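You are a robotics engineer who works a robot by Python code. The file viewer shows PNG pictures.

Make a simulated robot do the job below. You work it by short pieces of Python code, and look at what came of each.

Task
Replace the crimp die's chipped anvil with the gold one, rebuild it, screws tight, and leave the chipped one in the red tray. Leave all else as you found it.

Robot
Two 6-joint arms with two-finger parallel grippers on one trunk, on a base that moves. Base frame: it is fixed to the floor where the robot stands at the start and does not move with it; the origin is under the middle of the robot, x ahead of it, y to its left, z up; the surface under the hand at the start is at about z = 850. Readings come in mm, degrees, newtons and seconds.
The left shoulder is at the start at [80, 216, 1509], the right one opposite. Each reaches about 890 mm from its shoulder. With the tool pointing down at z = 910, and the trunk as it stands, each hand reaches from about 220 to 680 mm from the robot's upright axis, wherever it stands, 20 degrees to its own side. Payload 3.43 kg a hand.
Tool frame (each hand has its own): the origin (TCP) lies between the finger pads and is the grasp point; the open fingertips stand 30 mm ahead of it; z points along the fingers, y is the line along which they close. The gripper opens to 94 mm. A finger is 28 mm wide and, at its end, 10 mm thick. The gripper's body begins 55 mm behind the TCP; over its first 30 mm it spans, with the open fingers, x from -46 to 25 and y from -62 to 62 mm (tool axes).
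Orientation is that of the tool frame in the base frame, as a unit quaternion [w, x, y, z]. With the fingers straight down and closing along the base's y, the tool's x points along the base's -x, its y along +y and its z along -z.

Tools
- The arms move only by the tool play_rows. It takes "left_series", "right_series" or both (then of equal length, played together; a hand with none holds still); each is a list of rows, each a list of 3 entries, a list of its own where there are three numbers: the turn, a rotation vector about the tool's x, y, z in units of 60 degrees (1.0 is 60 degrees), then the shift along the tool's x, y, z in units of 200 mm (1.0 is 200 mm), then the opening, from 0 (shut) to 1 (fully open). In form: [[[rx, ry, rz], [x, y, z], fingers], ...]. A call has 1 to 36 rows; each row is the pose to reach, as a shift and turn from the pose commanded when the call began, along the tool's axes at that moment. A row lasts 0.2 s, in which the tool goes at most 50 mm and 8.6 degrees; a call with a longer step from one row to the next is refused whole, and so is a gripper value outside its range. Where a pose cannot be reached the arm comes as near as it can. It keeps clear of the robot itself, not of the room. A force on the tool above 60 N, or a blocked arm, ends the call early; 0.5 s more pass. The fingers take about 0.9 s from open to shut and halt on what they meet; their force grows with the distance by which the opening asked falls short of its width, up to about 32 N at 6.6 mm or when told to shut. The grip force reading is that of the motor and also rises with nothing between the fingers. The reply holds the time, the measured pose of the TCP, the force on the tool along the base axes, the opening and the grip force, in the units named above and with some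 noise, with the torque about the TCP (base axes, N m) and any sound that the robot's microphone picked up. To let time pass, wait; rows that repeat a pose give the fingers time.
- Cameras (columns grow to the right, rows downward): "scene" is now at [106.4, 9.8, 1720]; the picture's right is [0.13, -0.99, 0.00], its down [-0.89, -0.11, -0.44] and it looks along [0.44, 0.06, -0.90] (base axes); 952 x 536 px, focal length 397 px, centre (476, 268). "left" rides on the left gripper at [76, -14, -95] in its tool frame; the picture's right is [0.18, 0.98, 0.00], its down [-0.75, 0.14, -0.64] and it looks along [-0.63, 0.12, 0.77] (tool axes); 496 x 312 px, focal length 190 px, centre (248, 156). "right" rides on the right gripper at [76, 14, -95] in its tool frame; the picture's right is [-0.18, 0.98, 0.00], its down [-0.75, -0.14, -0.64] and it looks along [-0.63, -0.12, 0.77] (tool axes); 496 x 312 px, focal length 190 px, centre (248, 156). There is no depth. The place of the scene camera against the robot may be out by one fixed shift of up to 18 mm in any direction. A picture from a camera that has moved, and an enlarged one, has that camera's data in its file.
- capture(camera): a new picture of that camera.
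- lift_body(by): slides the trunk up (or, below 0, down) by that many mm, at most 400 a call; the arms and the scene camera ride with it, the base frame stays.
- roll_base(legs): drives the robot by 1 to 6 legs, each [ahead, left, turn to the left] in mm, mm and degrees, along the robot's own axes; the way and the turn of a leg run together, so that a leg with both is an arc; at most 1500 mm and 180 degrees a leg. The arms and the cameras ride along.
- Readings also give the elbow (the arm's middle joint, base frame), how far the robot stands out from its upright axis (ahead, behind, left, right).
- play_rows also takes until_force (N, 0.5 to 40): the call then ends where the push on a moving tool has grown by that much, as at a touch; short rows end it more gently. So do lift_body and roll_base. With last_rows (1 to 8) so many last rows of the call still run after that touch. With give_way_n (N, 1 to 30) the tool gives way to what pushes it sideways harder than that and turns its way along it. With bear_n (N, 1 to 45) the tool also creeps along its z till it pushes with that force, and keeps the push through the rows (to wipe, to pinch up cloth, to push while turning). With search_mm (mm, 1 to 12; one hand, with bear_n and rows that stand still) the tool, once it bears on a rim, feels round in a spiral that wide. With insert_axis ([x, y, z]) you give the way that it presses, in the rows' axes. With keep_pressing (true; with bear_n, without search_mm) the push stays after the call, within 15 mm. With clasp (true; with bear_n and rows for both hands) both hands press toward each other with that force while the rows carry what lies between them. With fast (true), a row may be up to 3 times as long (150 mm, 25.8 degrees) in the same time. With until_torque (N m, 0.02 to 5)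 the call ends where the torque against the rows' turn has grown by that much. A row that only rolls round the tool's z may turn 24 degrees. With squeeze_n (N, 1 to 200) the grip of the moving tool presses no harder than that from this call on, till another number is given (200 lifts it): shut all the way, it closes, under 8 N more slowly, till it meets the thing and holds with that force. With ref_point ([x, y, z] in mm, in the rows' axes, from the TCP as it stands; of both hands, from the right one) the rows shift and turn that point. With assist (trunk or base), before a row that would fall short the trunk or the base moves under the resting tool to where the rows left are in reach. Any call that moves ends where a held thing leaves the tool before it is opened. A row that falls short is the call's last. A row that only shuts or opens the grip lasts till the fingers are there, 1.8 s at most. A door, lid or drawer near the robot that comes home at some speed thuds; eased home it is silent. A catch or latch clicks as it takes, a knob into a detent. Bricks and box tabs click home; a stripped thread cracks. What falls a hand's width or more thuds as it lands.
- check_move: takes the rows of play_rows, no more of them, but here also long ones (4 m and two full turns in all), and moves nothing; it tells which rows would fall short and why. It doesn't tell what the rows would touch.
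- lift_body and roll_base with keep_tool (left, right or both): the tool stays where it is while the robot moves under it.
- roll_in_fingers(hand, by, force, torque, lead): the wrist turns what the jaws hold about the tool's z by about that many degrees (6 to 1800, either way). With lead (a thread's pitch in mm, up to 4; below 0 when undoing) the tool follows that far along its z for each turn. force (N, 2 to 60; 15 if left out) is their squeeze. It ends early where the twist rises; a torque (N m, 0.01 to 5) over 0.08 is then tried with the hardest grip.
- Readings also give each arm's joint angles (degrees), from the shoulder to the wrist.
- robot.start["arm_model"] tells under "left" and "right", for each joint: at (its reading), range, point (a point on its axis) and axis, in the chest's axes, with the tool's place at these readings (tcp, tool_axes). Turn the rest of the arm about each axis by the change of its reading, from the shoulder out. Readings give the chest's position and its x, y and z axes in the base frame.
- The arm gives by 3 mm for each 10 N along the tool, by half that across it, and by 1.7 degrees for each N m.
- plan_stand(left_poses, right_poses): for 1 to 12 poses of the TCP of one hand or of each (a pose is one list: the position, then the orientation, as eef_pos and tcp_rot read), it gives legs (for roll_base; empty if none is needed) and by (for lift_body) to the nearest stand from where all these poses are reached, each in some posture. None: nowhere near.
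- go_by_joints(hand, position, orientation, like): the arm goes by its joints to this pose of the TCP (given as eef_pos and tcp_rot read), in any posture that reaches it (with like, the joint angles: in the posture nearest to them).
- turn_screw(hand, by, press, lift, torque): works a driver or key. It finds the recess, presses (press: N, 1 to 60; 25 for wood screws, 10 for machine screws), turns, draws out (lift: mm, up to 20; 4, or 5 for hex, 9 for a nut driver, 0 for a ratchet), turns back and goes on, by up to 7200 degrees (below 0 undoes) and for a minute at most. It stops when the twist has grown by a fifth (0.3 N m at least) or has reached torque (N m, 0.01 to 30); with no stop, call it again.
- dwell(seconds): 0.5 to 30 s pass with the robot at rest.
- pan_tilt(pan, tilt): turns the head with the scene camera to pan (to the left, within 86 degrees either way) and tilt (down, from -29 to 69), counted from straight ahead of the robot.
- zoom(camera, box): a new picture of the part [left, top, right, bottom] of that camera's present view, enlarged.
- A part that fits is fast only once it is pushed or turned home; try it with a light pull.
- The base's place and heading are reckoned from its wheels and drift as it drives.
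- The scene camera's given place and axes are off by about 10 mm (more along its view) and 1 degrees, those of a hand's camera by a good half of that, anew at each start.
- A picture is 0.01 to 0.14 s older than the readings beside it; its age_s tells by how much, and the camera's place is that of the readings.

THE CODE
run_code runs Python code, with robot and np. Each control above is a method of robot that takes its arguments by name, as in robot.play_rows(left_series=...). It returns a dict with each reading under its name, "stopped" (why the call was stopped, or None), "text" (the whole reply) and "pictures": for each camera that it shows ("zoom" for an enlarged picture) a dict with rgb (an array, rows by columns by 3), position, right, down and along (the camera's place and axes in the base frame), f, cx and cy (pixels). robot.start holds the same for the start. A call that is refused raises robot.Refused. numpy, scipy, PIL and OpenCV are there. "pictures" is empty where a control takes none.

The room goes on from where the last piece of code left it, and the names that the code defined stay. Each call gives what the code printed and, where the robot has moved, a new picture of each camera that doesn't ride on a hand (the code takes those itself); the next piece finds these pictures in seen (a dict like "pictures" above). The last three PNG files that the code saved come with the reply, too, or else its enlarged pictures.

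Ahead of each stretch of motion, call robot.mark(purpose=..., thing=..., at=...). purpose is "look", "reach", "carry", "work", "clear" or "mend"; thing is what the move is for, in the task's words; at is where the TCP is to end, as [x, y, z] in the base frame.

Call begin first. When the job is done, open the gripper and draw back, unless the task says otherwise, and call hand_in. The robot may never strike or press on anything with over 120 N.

Request:
begin()

```text
The code runs in /workdir/runs/start0.
time_s: 0.0
left_eef_pos: [385.8, 416.2, 1038.4]
left_tcp_rot: [0.0, 0.0, 1.0, 0.002]
left_contact_force: [0.3, -0.2, -0.7]
left_moment: [-0.04, 0.03, 0.04]
left_grip_width: 94.1
left_gripper_force: 0.1
left_joint angles: [33.2, 3.6, 0.0, 110.3, -0.1, -113.8, -33.3]
left_elbow: [129.0, 246.8, 1148.7]
right_eef_pos: [459.2, -35.5, 1011.5]
right_tcp_rot: [0.0, 0.0, 1.0, 0.001]
right_contact_force: [0.1, -0.4, -1.5]
right_moment: [-0.01, -0.02, -0.02]
right_grip_width: 93.9
right_gripper_force: 0.0
right_joint angles: [-25.5, 11.1, 0.0, 96.0, 0.0, -107.1, 25.5]
right_elbow: [175.7, -172.6, 1158.7]
trunk travel left (down, up): [-840.0, 0.0]
robot x, y, heading: [-2.8, -3.0, 0.2]
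stands out: [510.0, 332.0, 478.0, 309.0]
chest position: [-0.6, -0.6, 1509.0]
chest axes: [[1.0, 0.0, -0.0002], [0.0, 1.0, -0.0001], [0.0002, 0.0001, 1.0]]
head pan, tilt: [7.3, 63.8]
at 0 s; pictures: scene
```

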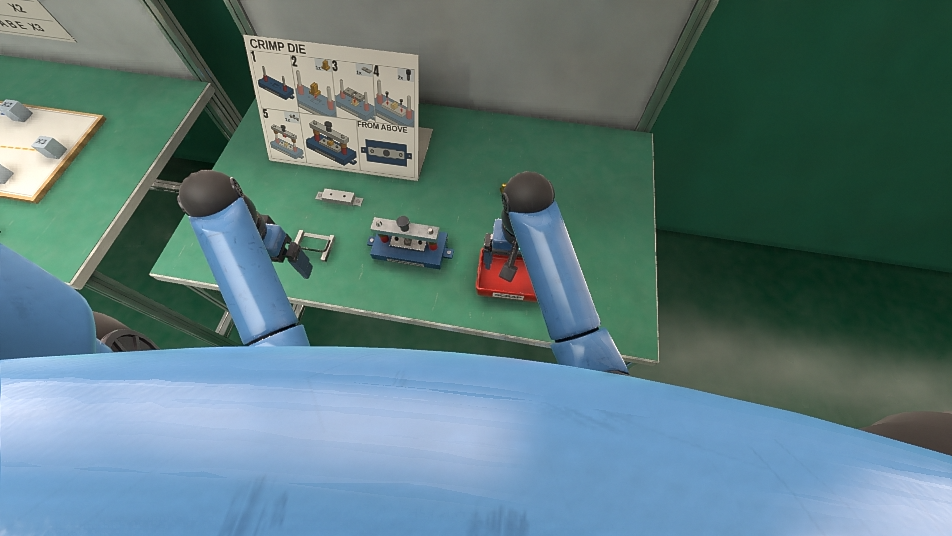

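```python
from PIL import Image
import json
def sv(p,name):
    Image.fromarray(np.asarray(p['rgb']).astype('uint8')).save(name)
def zm(cam,box,name):
    r=robot.zoom(camera=cam,box=box); p=r['pictures']['zoom']; sv(p,name); return p
z1=zm('scene',[235,25,435,185],'a.png')
z2=zm('scene',[355,195,465,280],'b.png')
z3=zm('scene',[270,175,380,285],'c.png')
print({k:v for k,v in z2.items() if k!='rgb'}, z2['rgb'].shape)
print(robot.start.keys())
print(robot.start['arm_model'])
```

```text
{'position': array([ 106.4,    9.8, 1720. ]), 'right': array([ 0.1263, -0.992 ,  0.    ]), 'down': array([-0.8904, -0.1134, -0.4408]), 'along': array([ 0.4373,  0.0556, -0.8976]), 'f': 2504.9, 'cx': 892.2, 'cy': 460.3, 'age_s': 0.099} (536, 952, 3)
dict_keys(['stopped', 'text', 'time_s', 'left_eef_pos', 'left_tcp_rot', 'left_contact_force', 'left_moment', 'left_grip_width', 'left_gripper_force', 'left_joint angles', 'left_elbow', 'right_eef_pos', 'right_tcp_rot', 'right_contact_force', 'right_moment', 'right_grip_width', 'right_gripper_force', 'right_joint angles', 'right_elbow', 'trunk travel left (down, up)', 'robot x, y, heading', 'stands out', 'chest position', 'chest axes', 'head pan, tilt', 'pictures', 'arm_model'])
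{'left': {'at': [33.18, 3.58, 0.0, 110.26, -0.06, -113.81, -33.25], 'range': [[-107.0, 107.0], [-66.0, 124.0], [0.0, 0.0], [2.0, 147.0], [-164.0, 164.0], [-115.0, 115.0], [-172.0, 172.0]], 'point': [[79.7, 215.5, 102.1], [79.7, 215.5, 0.2], [85.4, 219.2, -108.3], [129.6, 248.1, -359.2], [220.0, 307.2, -351.9], [385.2, 415.3, -264.6], [385.3, 415.4, -334.6]], 'axis': [[-0.0002, -0.0001, 1.0], [0.5473, -0.837, 0.0], [0.0, 0.0, 0.0], [0.5473, -0.837, 0.0], [-0.7655, -0.5005, -0.4044], [0.5476, -0.8367, -0.0009], [-0.0002, -0.0012, 1.0]], 'slides': [False, False, False, False, False, False, False], 'tcp': [385.3, 415.5, -469.6], 'tool_axes': [[-1.0, 0.0009, -0.0002], [0.0009, 1.0, 0.0012], [0.0002, 0.0012, -1.0]]}, 'right': {'at': [-25.46, 11.05, 0.0, 96.04, -0.01, -107.09, 25.46], 'range': [[-107.0, 107.0], [-66.0, 124.0], [0.0, 0.0], [2.0, 147.0], [-164.0, 164.0], [-115.0, 115.0], [-172.0, 172.0]], 'point': [[79.7, -215.7, 102.1], [79.7, -215.7, 0.2], [98.6, -206.8, -106.5], [175.3, -170.2, -348.4], [272.8, -123.8, -353.9], [459.2, -35.1, -290.4], [459.2, -35.1, -360.4]], 'axis': [[0.0002, 0.0001, -1.0], [0.4299, -0.9029, 0.0], [0.0, 0.0, 0.0], [0.4299, -0.9029, 0.0], [0.8629, 0.4109, 0.2942], [0.4298, -0.9029, 0.0001], [0.0003, 0.0, -1.0]], 'slides': [False, False, False, False, False, False, False], 'tcp': [459.2, -35.1, -495.4], 'tool_axes': [[-1.0, 0.0001, -0.0003], [0.0001, 1.0, 0.0], [0.0003, 0.0, -1.0]]}}
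at 0 s; pictures: a.png, b.png, c.png
```

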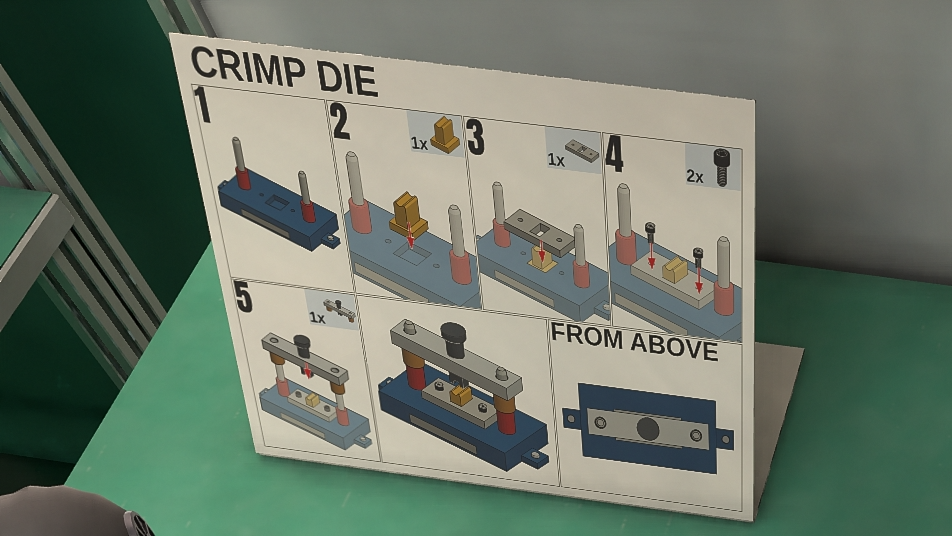

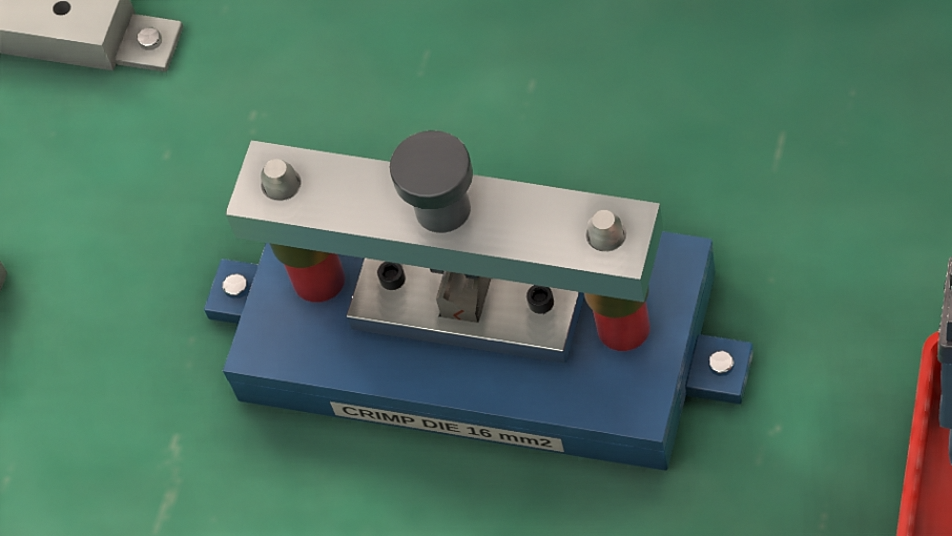

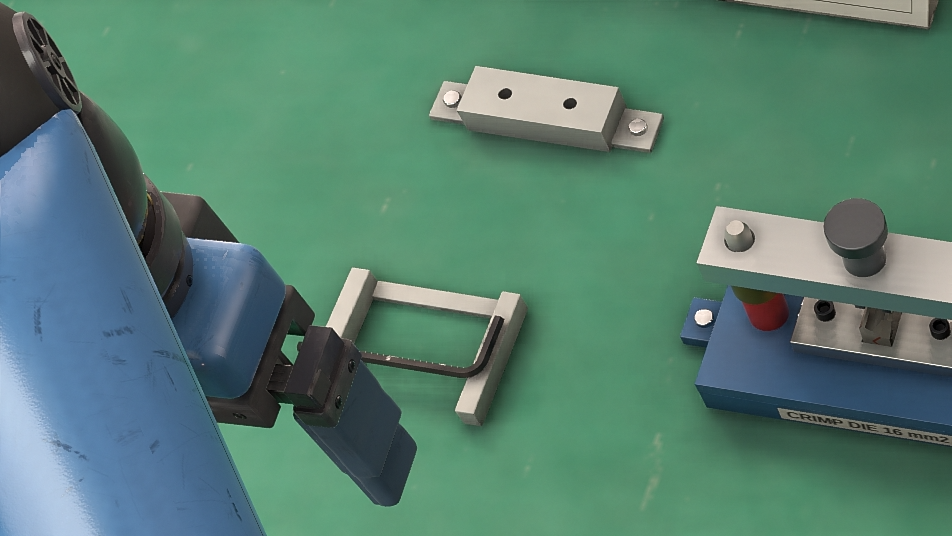

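```python
z1=zm('scene',[455,160,585,310],'a.png')
def cap(cam,name=None,scale=2):
    p=robot.capture(camera=cam)['pictures'][cam]
    if name:
        im=Image.fromarray(np.asarray(p['rgb']).astype('uint8'))
        if cam!='scene': im=im.resize((im.width*scale,im.height*scale),Image.LANCZOS)
        im.save(name)
    return p
L0=cap('left','b.png'); R0=cap('right','c.png')
def info(p): print({k:v for k,v in p.items() if k!='rgb'}, p['rgb'].shape)
info(L0);info(R0)
```

```text
{'position': array([ 308.6,  401.7, 1134. ]), 'right': array([-0.1835,  0.983 ,  0.002 ]), 'down': array([0.7531, 0.1393, 0.6429]), 'along': array([ 0.6317,  0.1195, -0.7659]), 'f': 189.8, 'cx': 248.0, 'cy': 156.0, 'age_s': 0.132} (312, 496, 3)
{'position': array([ 381.7,  -20. , 1107.5]), 'right': array([1.847e-01, 9.828e-01, 8.000e-04]), 'down': array([ 0.7534, -0.1421,  0.642 ]), 'along': array([ 0.6311, -0.118 , -0.7667]), 'f': 189.8, 'cx': 248.0, 'cy': 156.0, 'age_s': 0.111} (312, 496, 3)
at 0 s; pictures: a.png, b.png, c.png
```

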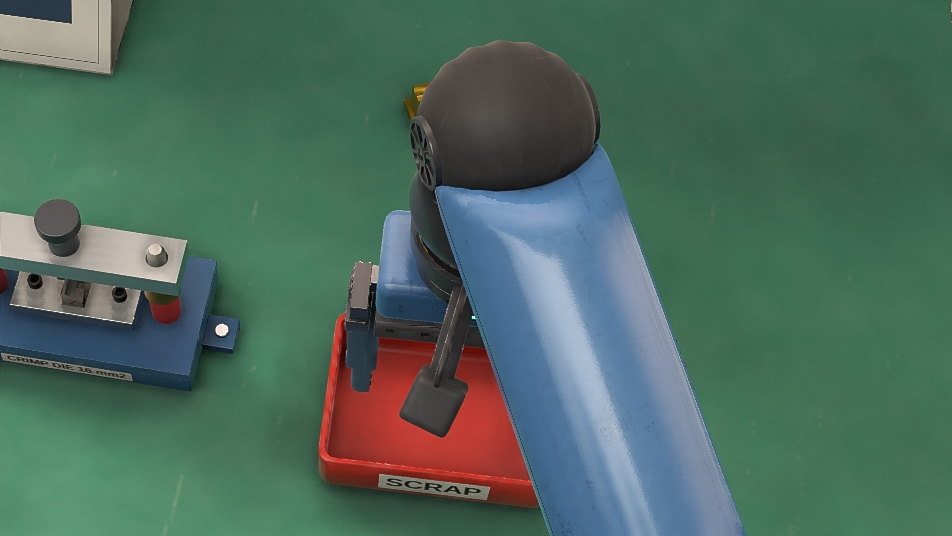

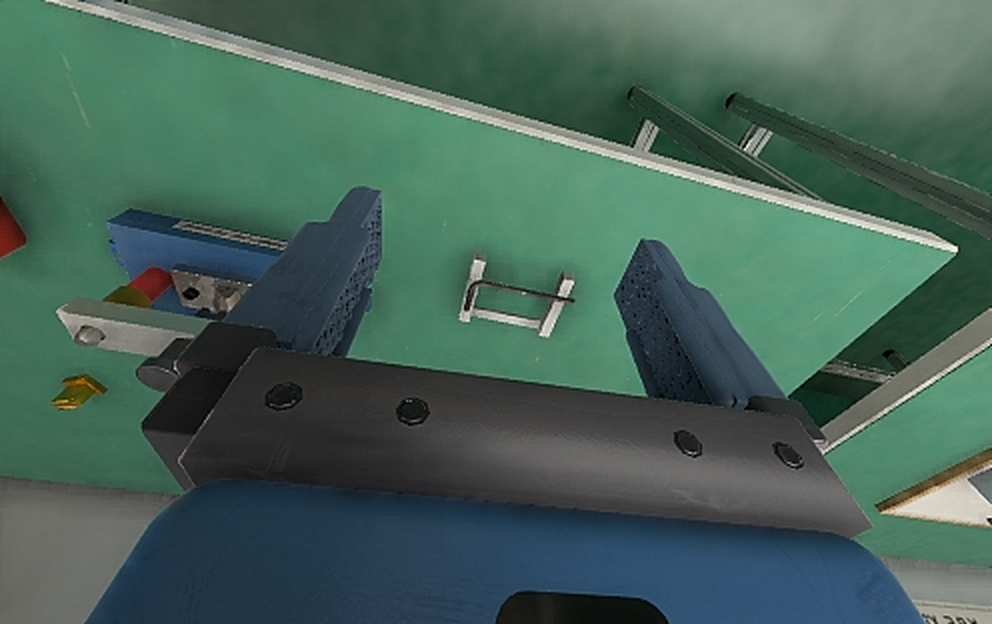

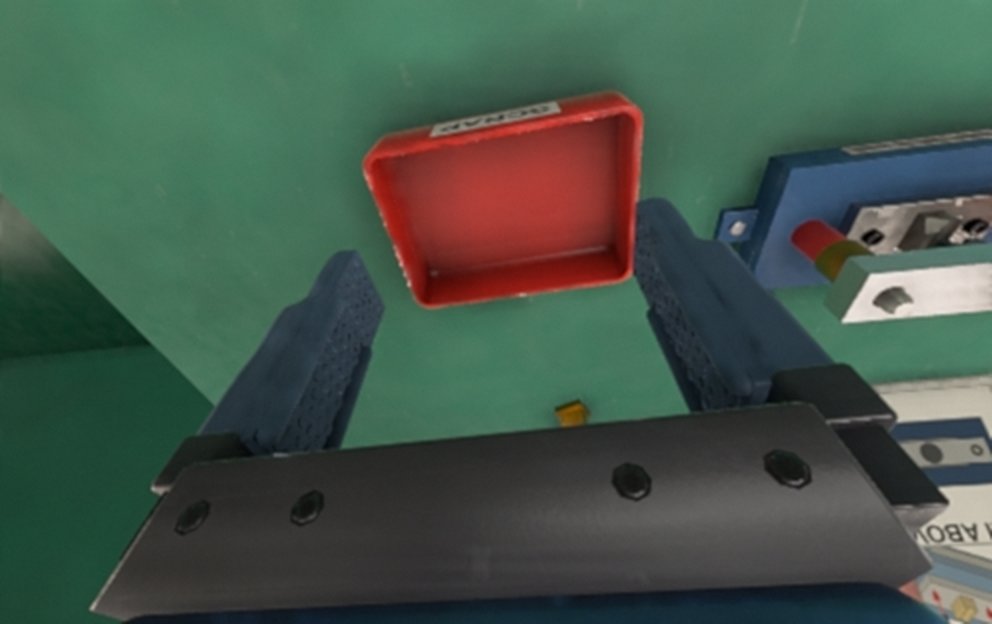

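```python
z1=zm('scene',[288,52,378,122],'a.png')
z2=zm('scene',[350,58,430,130],'b.png')
z3=zm('scene',[260,105,365,172],'c.png')
```

```text
at 0 s; pictures: a.png, b.png, c.png
```

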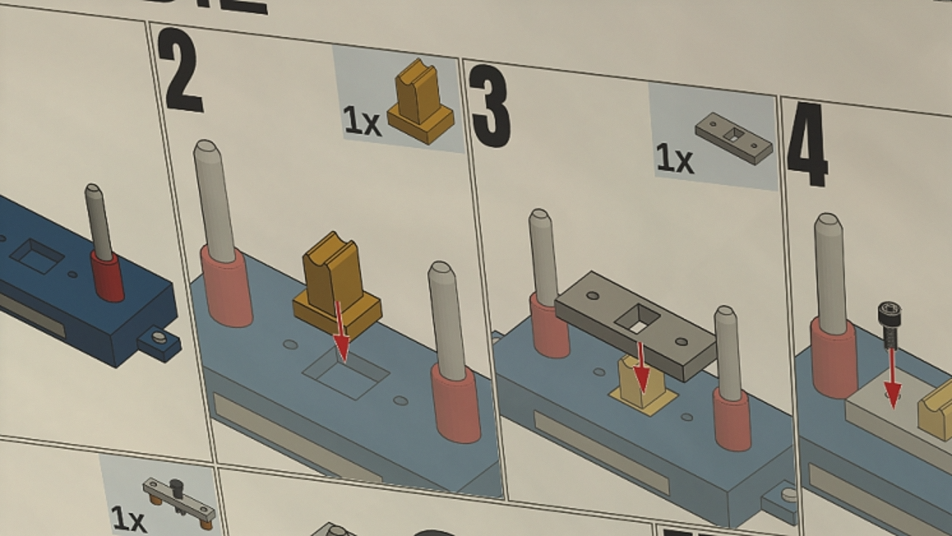

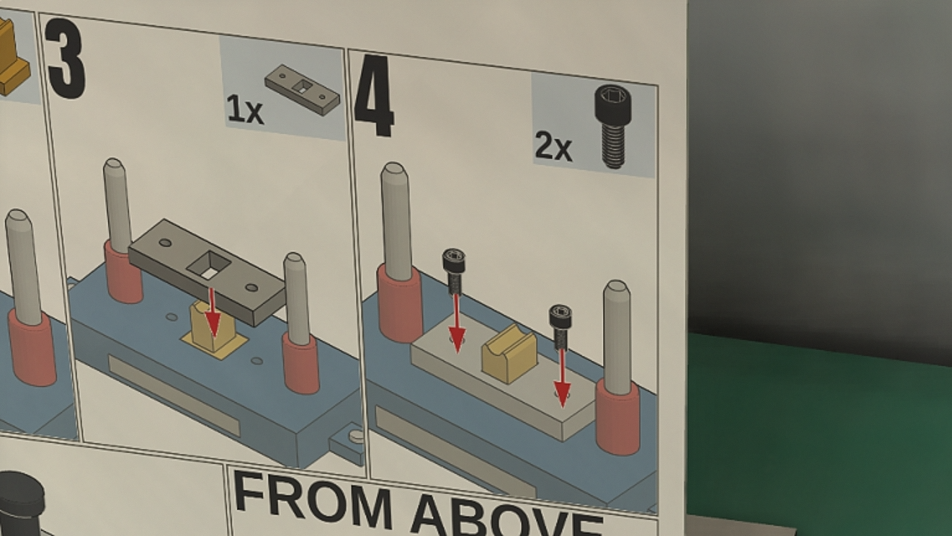

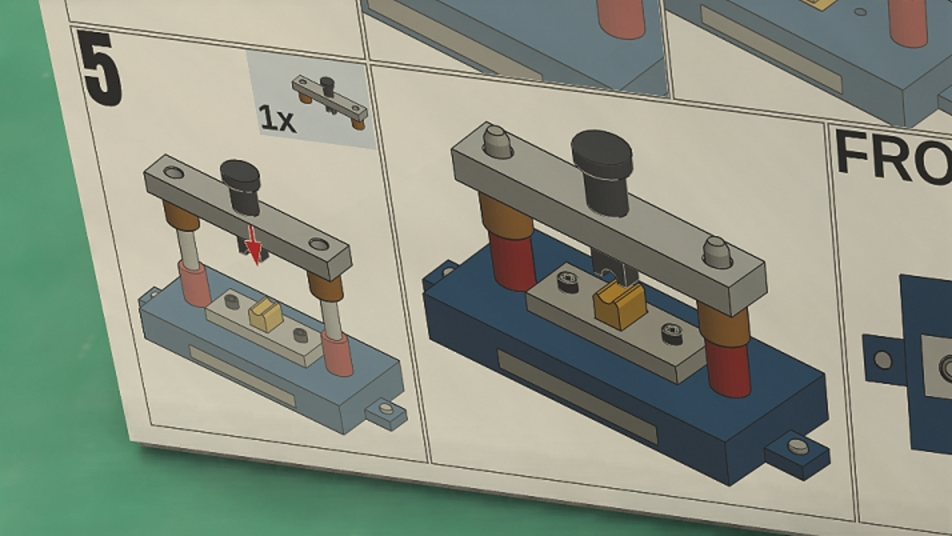

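```python
Lk=zm('left',[218,120,300,172],'a.png'); info(Lk)
Ld=zm('left',[15,95,190,210],'b.png'); info(Ld)
Rd=zm('right',[350,55,496,170],'c.png'); info(Rd)
```

```text
{'position': array([ 308.6,  401.7, 1134. ]), 'right': array([-0.1835,  0.983 ,  0.002 ]), 'down': array([0.7531, 0.1393, 0.6429]), 'along': array([ 0.6317,  0.1195, -0.7659]), 'f': 1138.7, 'cx': 182.0, 'cy': 216.0, 'age_s': 0.132} (312, 496, 3)
{'position': array([ 308.6,  401.7, 1134. ]), 'right': array([-0.1835,  0.983 ,  0.002 ]), 'down': array([0.7531, 0.1393, 0.6429]), 'along': array([ 0.6317,  0.1195, -0.7659]), 'f': 514.9, 'cx': 642.7, 'cy': 165.5, 'age_s': 0.132} (312, 496, 3)
{'position': array([ 381.7,  -20. , 1107.5]), 'right': array([1.847e-01, 9.828e-01, 8.000e-04]), 'down': array([ 0.7534, -0.1421,  0.642 ]), 'along': array([ 0.6311, -0.118 , -0.7667]), 'f': 514.9, 'cx': -176.8, 'cy': 274.0, 'age_s': 0.111} (312, 496, 3)
at 0 s; pictures: a.png, b.png, c.png
```

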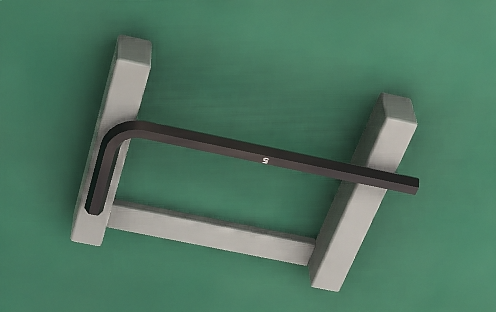

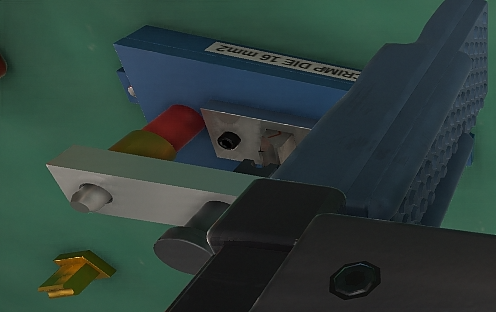

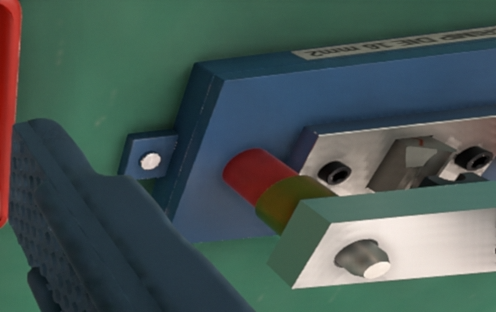

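```python
from scipy.spatial.transform import Rotation as Rot
from scipy.optimize import least_squares
from PIL import ImageDraw
import cv2
np.set_printoptions(precision=2,suppress=True,linewidth=150)
def ray(p,u,v):
    d=np.array(p['along'])+np.array(p['right'])*(u-p['cx'])/p['f']+np.array(p['down'])*(v-p['cy'])/p['f']
    return np.array(p['position'],float), d/np.linalg.norm(d)
def onz(p,u,v,z):
    o,d=ray(p,u,v); return o+d*(z-o[2])/d[2]
def proj(p,X):
    d=np.asarray(X,float)-np.array(p['position']); w=d@np.array(p['along'])
    return np.stack([p['cx']+p['f']*(d@np.array(p['right']))/w, p['cy']+p['f']*(d@np.array(p['down']))/w],-1)
def tri(obs):
    A=np.zeros((3,3));b=np.zeros(3);rs=[]
    for p,u,v in obs:
        o,d=ray(p,u,v);M=np.eye(3)-np.outer(d,d);A+=M;b+=M@o;rs.append((o,M))
    X=np.linalg.solve(A,b)
    return X,[round(float(np.linalg.norm(M@(X-o))),2) for o,M in rs]
def show(p,name,box=None,s=2,pts=None,grid=0):
    a=np.asarray(p['rgb']).astype('uint8'); im=Image.fromarray(a)
    if box is None: box=[0,0,im.width,im.height]
    im=im.crop(box); im=im.resize((int(im.width*s),int(im.height*s)),Image.BICUBIC)
    d=ImageDraw.Draw(im)
    if pts is not None:
        for u,v in pts:
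            x=(u-box[0])*s;y=(v-box[1])*s
            d.line([x-4,y,x+4,y],fill=(255,0,255));d.line([x,y-4,x,y+4],fill=(255,0,255))
    im.save(name)
def z6(cam,u,v,k=6):
    W,H=(952,536) if cam=='scene' else (496,312)
    w,h=W/k/2,H/k/2
    u=min(max(u,w),W-w);v=min(max(v,h),H-h)
    return robot.zoom(camera=cam,box=[u-w,v-h,u+w,v+h])['pictures']['zoom']
S_die=z6('scene',410,238); S_key=z6('scene',318,232); S_tray=z6('scene',500,265)
info(S_die);info(S_key);info(S_tray)
show(S_die,'a.png',[180,100,760,480],2)
show(S_key,'b.png',[200,0,800,536],2)
show(S_tray,'c.png',[280,30,760,520],2)
```

```text
{'position': array([ 106.4,    9.8, 1720. ]), 'right': array([ 0.13, -0.99,  0.  ]), 'down': array([-0.89, -0.11, -0.44]), 'along': array([ 0.44,  0.06, -0.9 ]), 'f': 2381.6, 'cx': 871.7, 'cy': 447.9, 'age_s': 0.099} (536, 952, 3)
{'position': array([ 106.4,    9.8, 1720. ]), 'right': array([ 0.13, -0.99,  0.  ]), 'down': array([-0.89, -0.11, -0.44]), 'along': array([ 0.44,  0.06, -0.9 ]), 'f': 2381.6, 'cx': 1423.3, 'cy': 483.8, 'age_s': 0.099} (536, 952, 3)
{'position': array([ 106.4,    9.8, 1720. ]), 'right': array([ 0.13, -0.99,  0.  ]), 'down': array([-0.89, -0.11, -0.44]), 'along': array([ 0.44,  0.06, -0.9 ]), 'f': 2381.6, 'cx': 332.1, 'cy': 286.0, 'age_s': 0.099} (536, 952, 3)
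at 0 s; pictures: a.png, b.png, c.png
```

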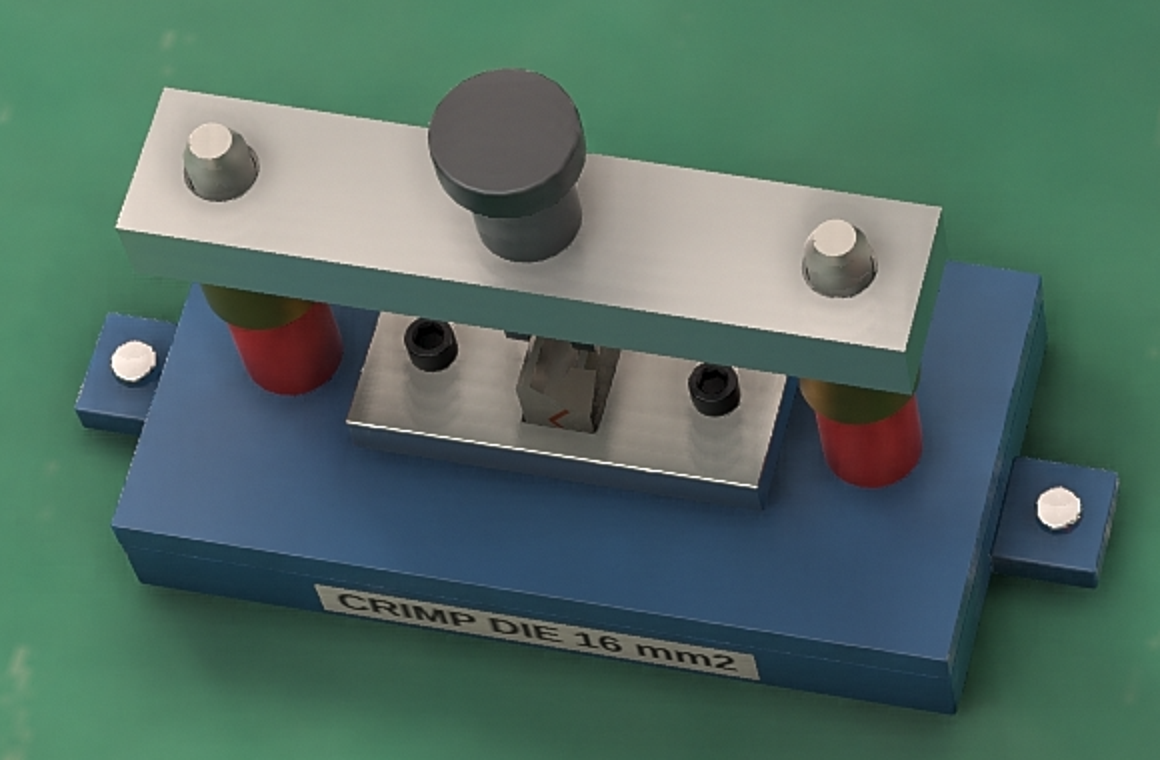

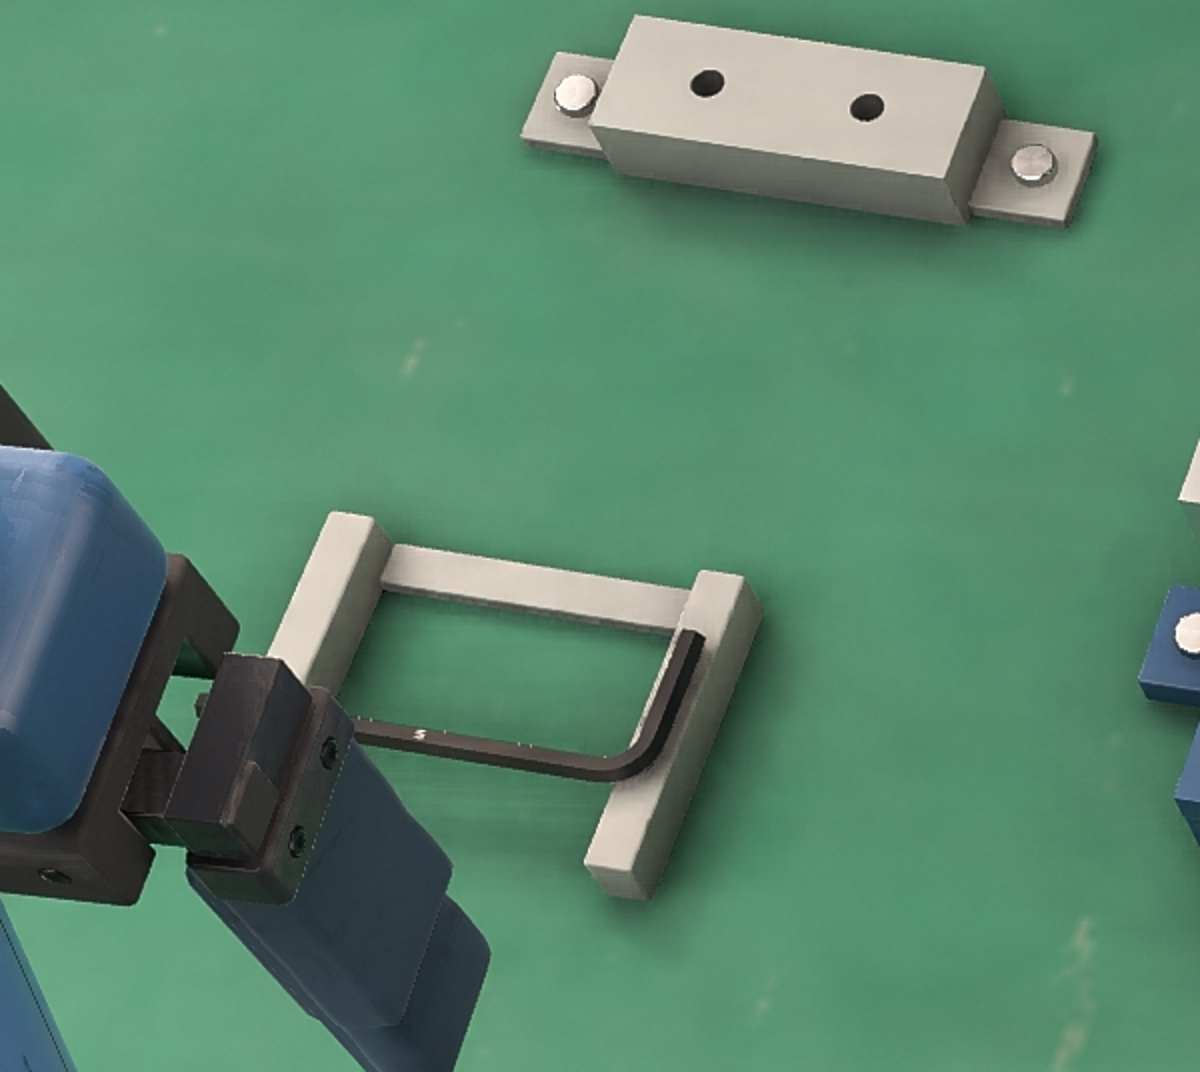

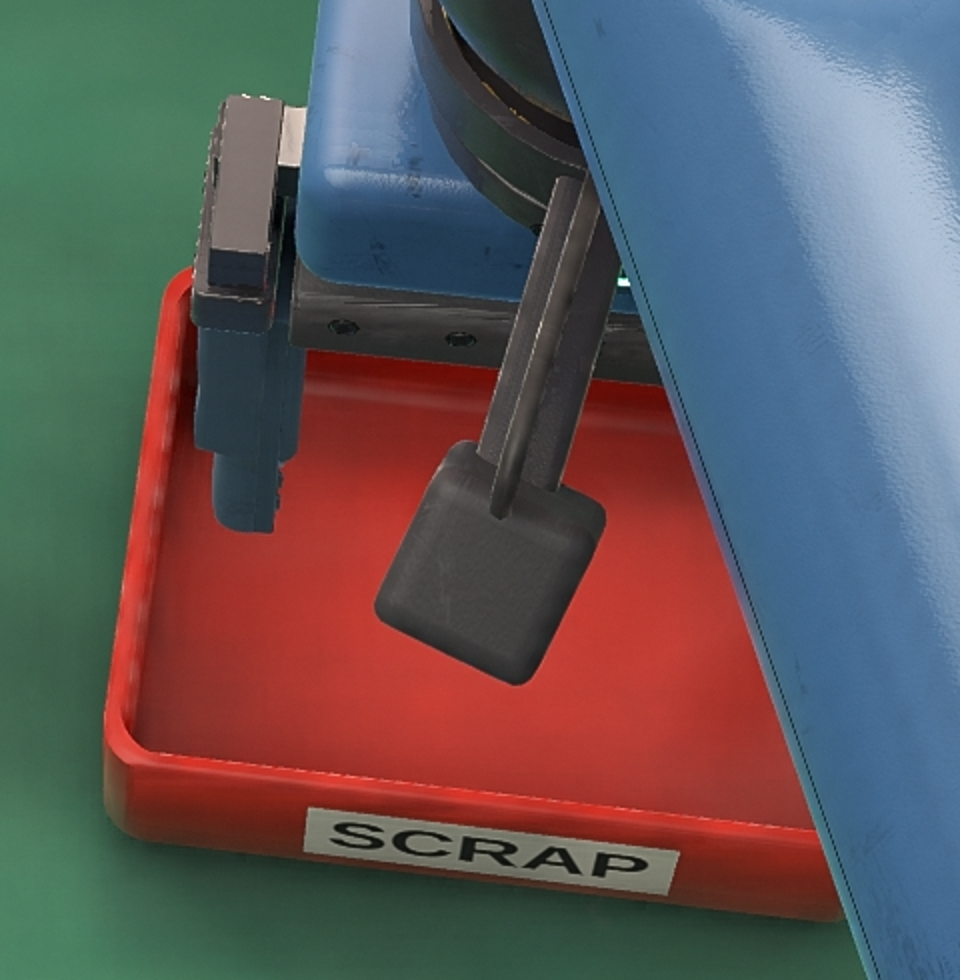

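```python
R_die=z6('right',425,112,3.2); L_die=z6('left',85,150,3.2); L_key=z6('left',259,147,6)
info(R_die);info(L_die);info(L_key)
show(R_die,'a.png',None,2.5);show(L_die,'b.png',None,2.5);show(L_key,'c.png',None,2.5)
```

```text
{'position': array([ 381.7,  -20. , 1107.5]), 'right': array([0.18, 0.98, 0.  ]), 'down': array([ 0.75, -0.14,  0.64]), 'along': array([ 0.63, -0.12, -0.77]), 'f': 606.7, 'cx': -296.8, 'cy': 296.7, 'age_s': 0.111} (312, 496, 3)
{'position': array([ 308.6,  401.7, 1134. ]), 'right': array([-0.18,  0.98,  0.  ]), 'down': array([0.75, 0.14, 0.64]), 'along': array([ 0.63,  0.12, -0.77]), 'f': 606.7, 'cx': 769.1, 'cy': 175.2, 'age_s': 0.132} (312, 496, 3)
{'position': array([ 308.6,  401.7, 1134. ]), 'right': array([-0.18,  0.98,  0.  ]), 'down': array([0.75, 0.14, 0.64]), 'along': array([ 0.63,  0.12, -0.77]), 'f': 1138.7, 'cx': 182.0, 'cy': 210.0, 'age_s': 0.132} (312, 496, 3)
at 0 s; pictures: a.png, b.png, c.png
```

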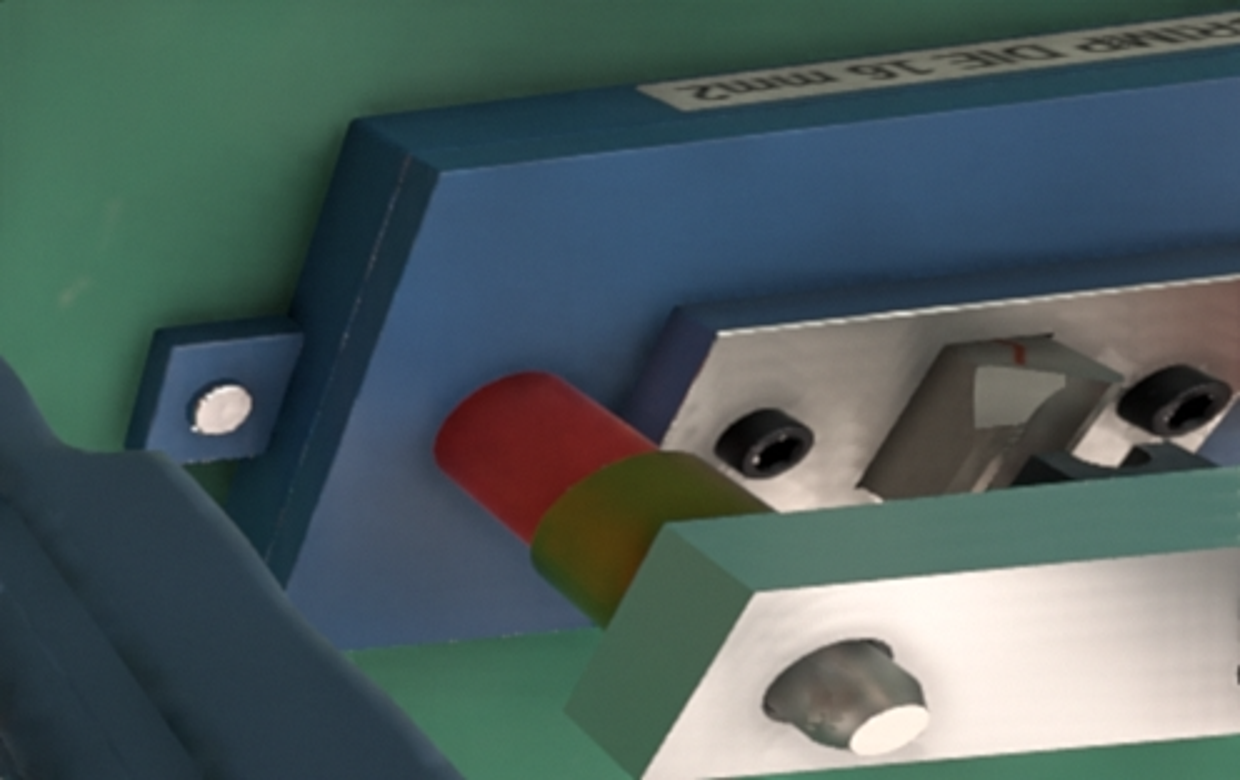

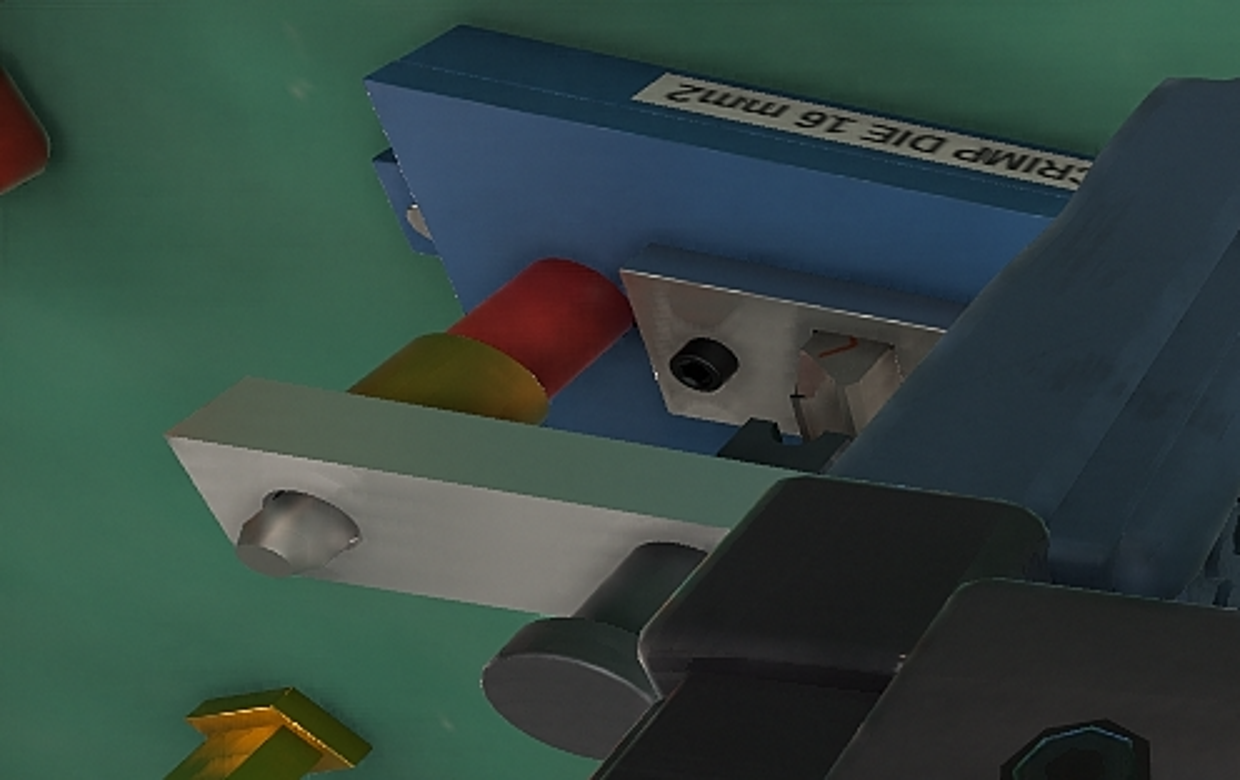

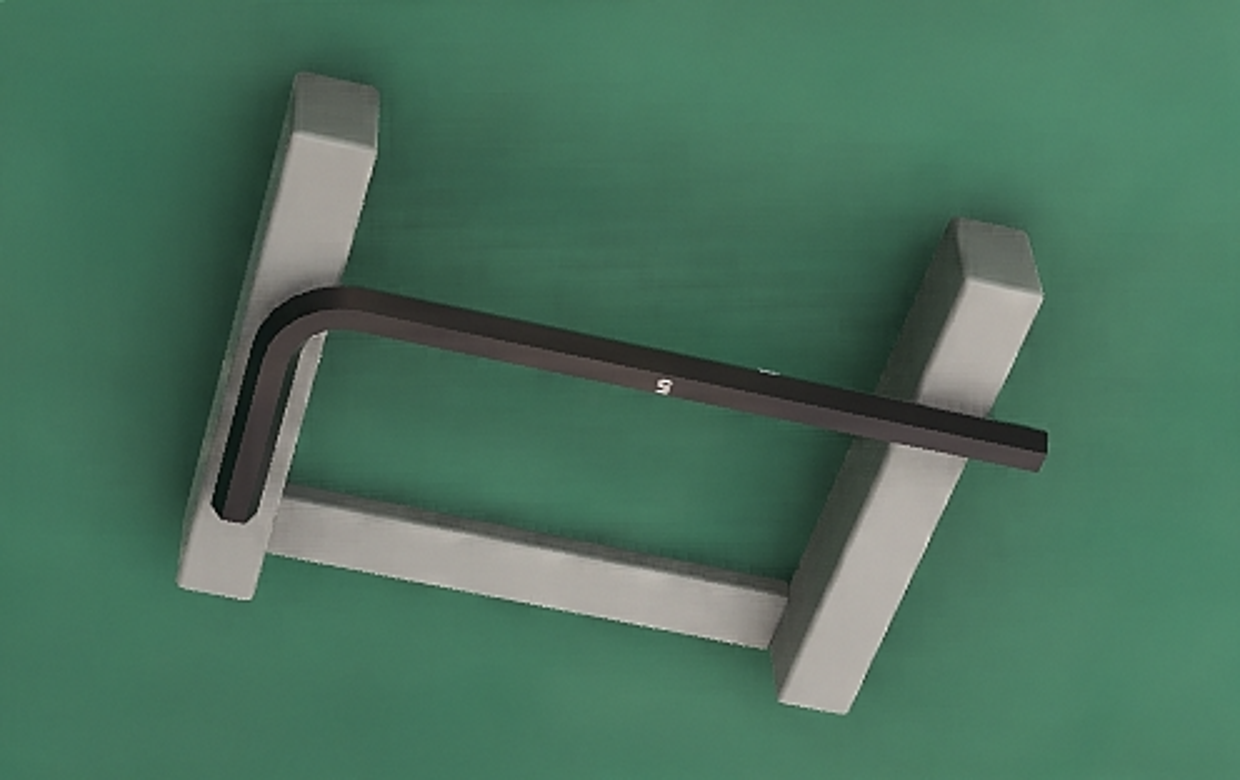

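```python
def O(p,s,ox=0,oy=0): return lambda u,v:(p,u/s+ox,v/s+oy)
sd=O(S_die,2,180,100); rd=O(R_die,2.5); ld=O(L_die,2.5); lk=O(L_key,2.5); sk=O(S_key,2,200,0)
P0={
'base_tnr':[sd(948,660),rd(441,172),ld(365,79)],
'base_bnr':[sd(955,713),rd(354,119),ld(460,25)],
'clamp_tnr':[sd(757,488),rd(718,334),ld(621,270)],
'top_tnr':[sd(906,351),rd(755,593),ld(166,436)],
'top_bnr':[sd(911,394),rd(668,523),ld(248,377)],
'pinR':[sd(835,237),rd(889,730),ld(265,560)],
'scrR':[sd(713,382),rd(778,452),ld(696,373)],
'scrL':[sd(428,336),rd(1191,409)],
'boltR':[sd(1058,508),rd(222,409)],
'knob':[sd(505,131),ld(567,703)],
'rr_no':[sk(633,868),lk(292,132)],
'rr_ni':[sk(584,861),lk(376,150)],
'rr_fo':[sk(744,575),lk(177,585)],
'rr_fi':[sk(699,570),lk(251,599)],
'rr_bno':[sk(649,902),lk(298,72)],
'lr_fo':[sk(331,512),lk(848,714)],
'lr_fi':[sk(373,517),lk(778,700)],
}
for k,o in P0.items():
    print(k,*tri(o), tri(o[1:]) if len(o)==3 else '')
```

```text
base_tnr [498.5  143.41 877.95] [14.14, 4.55, 9.71] (array([492.43, 140.85, 874.99]), [2.6, 2.6])
base_bnr [498.35 143.68 854.4 ] [14.19, 4.92, 9.45] (array([492.48, 141.01, 851.11]), [2.37, 2.37])
clamp_tnr [526.99 184.98 888.71] [13.37, 3.49, 10.0] (array([520.89, 182.08, 886.44]), [3.07, 3.07])
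top_tnr [528.69 150.35 946.55] [13.41, 2.56, 11.01] (array([522.02, 147.26, 944.5 ]), [3.82, 3.82])
top_bnr [528.36 150.67 930.65] [13.6, 2.94, 10.81] (array([521.78, 147.59, 928.53]), [3.6, 3.6])
pinR [545.46 165.28 956.97] [13.36, 1.96, 11.58] (array([538.49, 161.86, 954.99]), [4.26, 4.26])
scrR [546.3  196.51 894.93] [13.29, 3.07, 10.35] (array([539.88, 193.47, 892.94]), [3.32, 3.32])
scrL [559.13 263.21 889.21] [7.07, 7.07] 
boltR [562.06 138.81 840.  ] [7.27, 7.27] 
knob [548.96 223.7  977.82] [12.78, 12.78] 
rr_no [483.74 418.57 874.48] [10.44, 10.44] 
rr_ni [483.73 428.04 875.35] [10.44, 10.44] 
rr_fo [556.71 416.58 867.67] [10.82, 10.82] 
rr_fi [557.24 426.26 867.35] [10.6, 10.6] 
rr_bno [481.13 418.1  865.6 ] [9.99, 9.99] 
lr_fo [569.97 511.77 856.45] [9.58, 9.58] 
lr_fi [568.03 501.1  858.58] [10.06, 10.06]
at 0 s; pictures: none, as the robot has not moved
```

```python
r=robot.capture(camera='right'); print(r['text']); print(r.keys())
r=robot.capture(camera='right'); print(r['text'])
RfA=z6('right',160,175,2.6); RfB=z6('right',360,152,2.6)
info(RfA);info(RfB)
show(RfA,'a.png',None,2.5);show(RfB,'b.png',None,2.5)
S_lh=z6('scene',285,245); show(S_lh,'c.png',[200,0,800,536],2)
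```

```text
taken
dict_keys(['stopped', 'text', 'taken', 'pictures'])
taken
{'position': array([ 381.7,  -20. , 1107.5]), 'right': array([0.18, 0.98, 0.  ]), 'down': array([ 0.75, -0.14,  0.64]), 'along': array([ 0.63, -0.12, -0.77]), 'f': 493.4, 'cx': 476.8, 'cy': 106.6, 'age_s': 0.111} (312, 496, 3)
{'position': array([ 381.7,  -20. , 1107.5]), 'right': array([0.18, 0.98, 0.  ]), 'down': array([ 0.75, -0.14,  0.64]), 'along': array([ 0.63, -0.12, -0.77]), 'f': 493.4, 'cx': -43.2, 'cy': 166.4, 'age_s': 0.111} (312, 496, 3)
at 0 s; pictures: a.png, b.png, c.png
```

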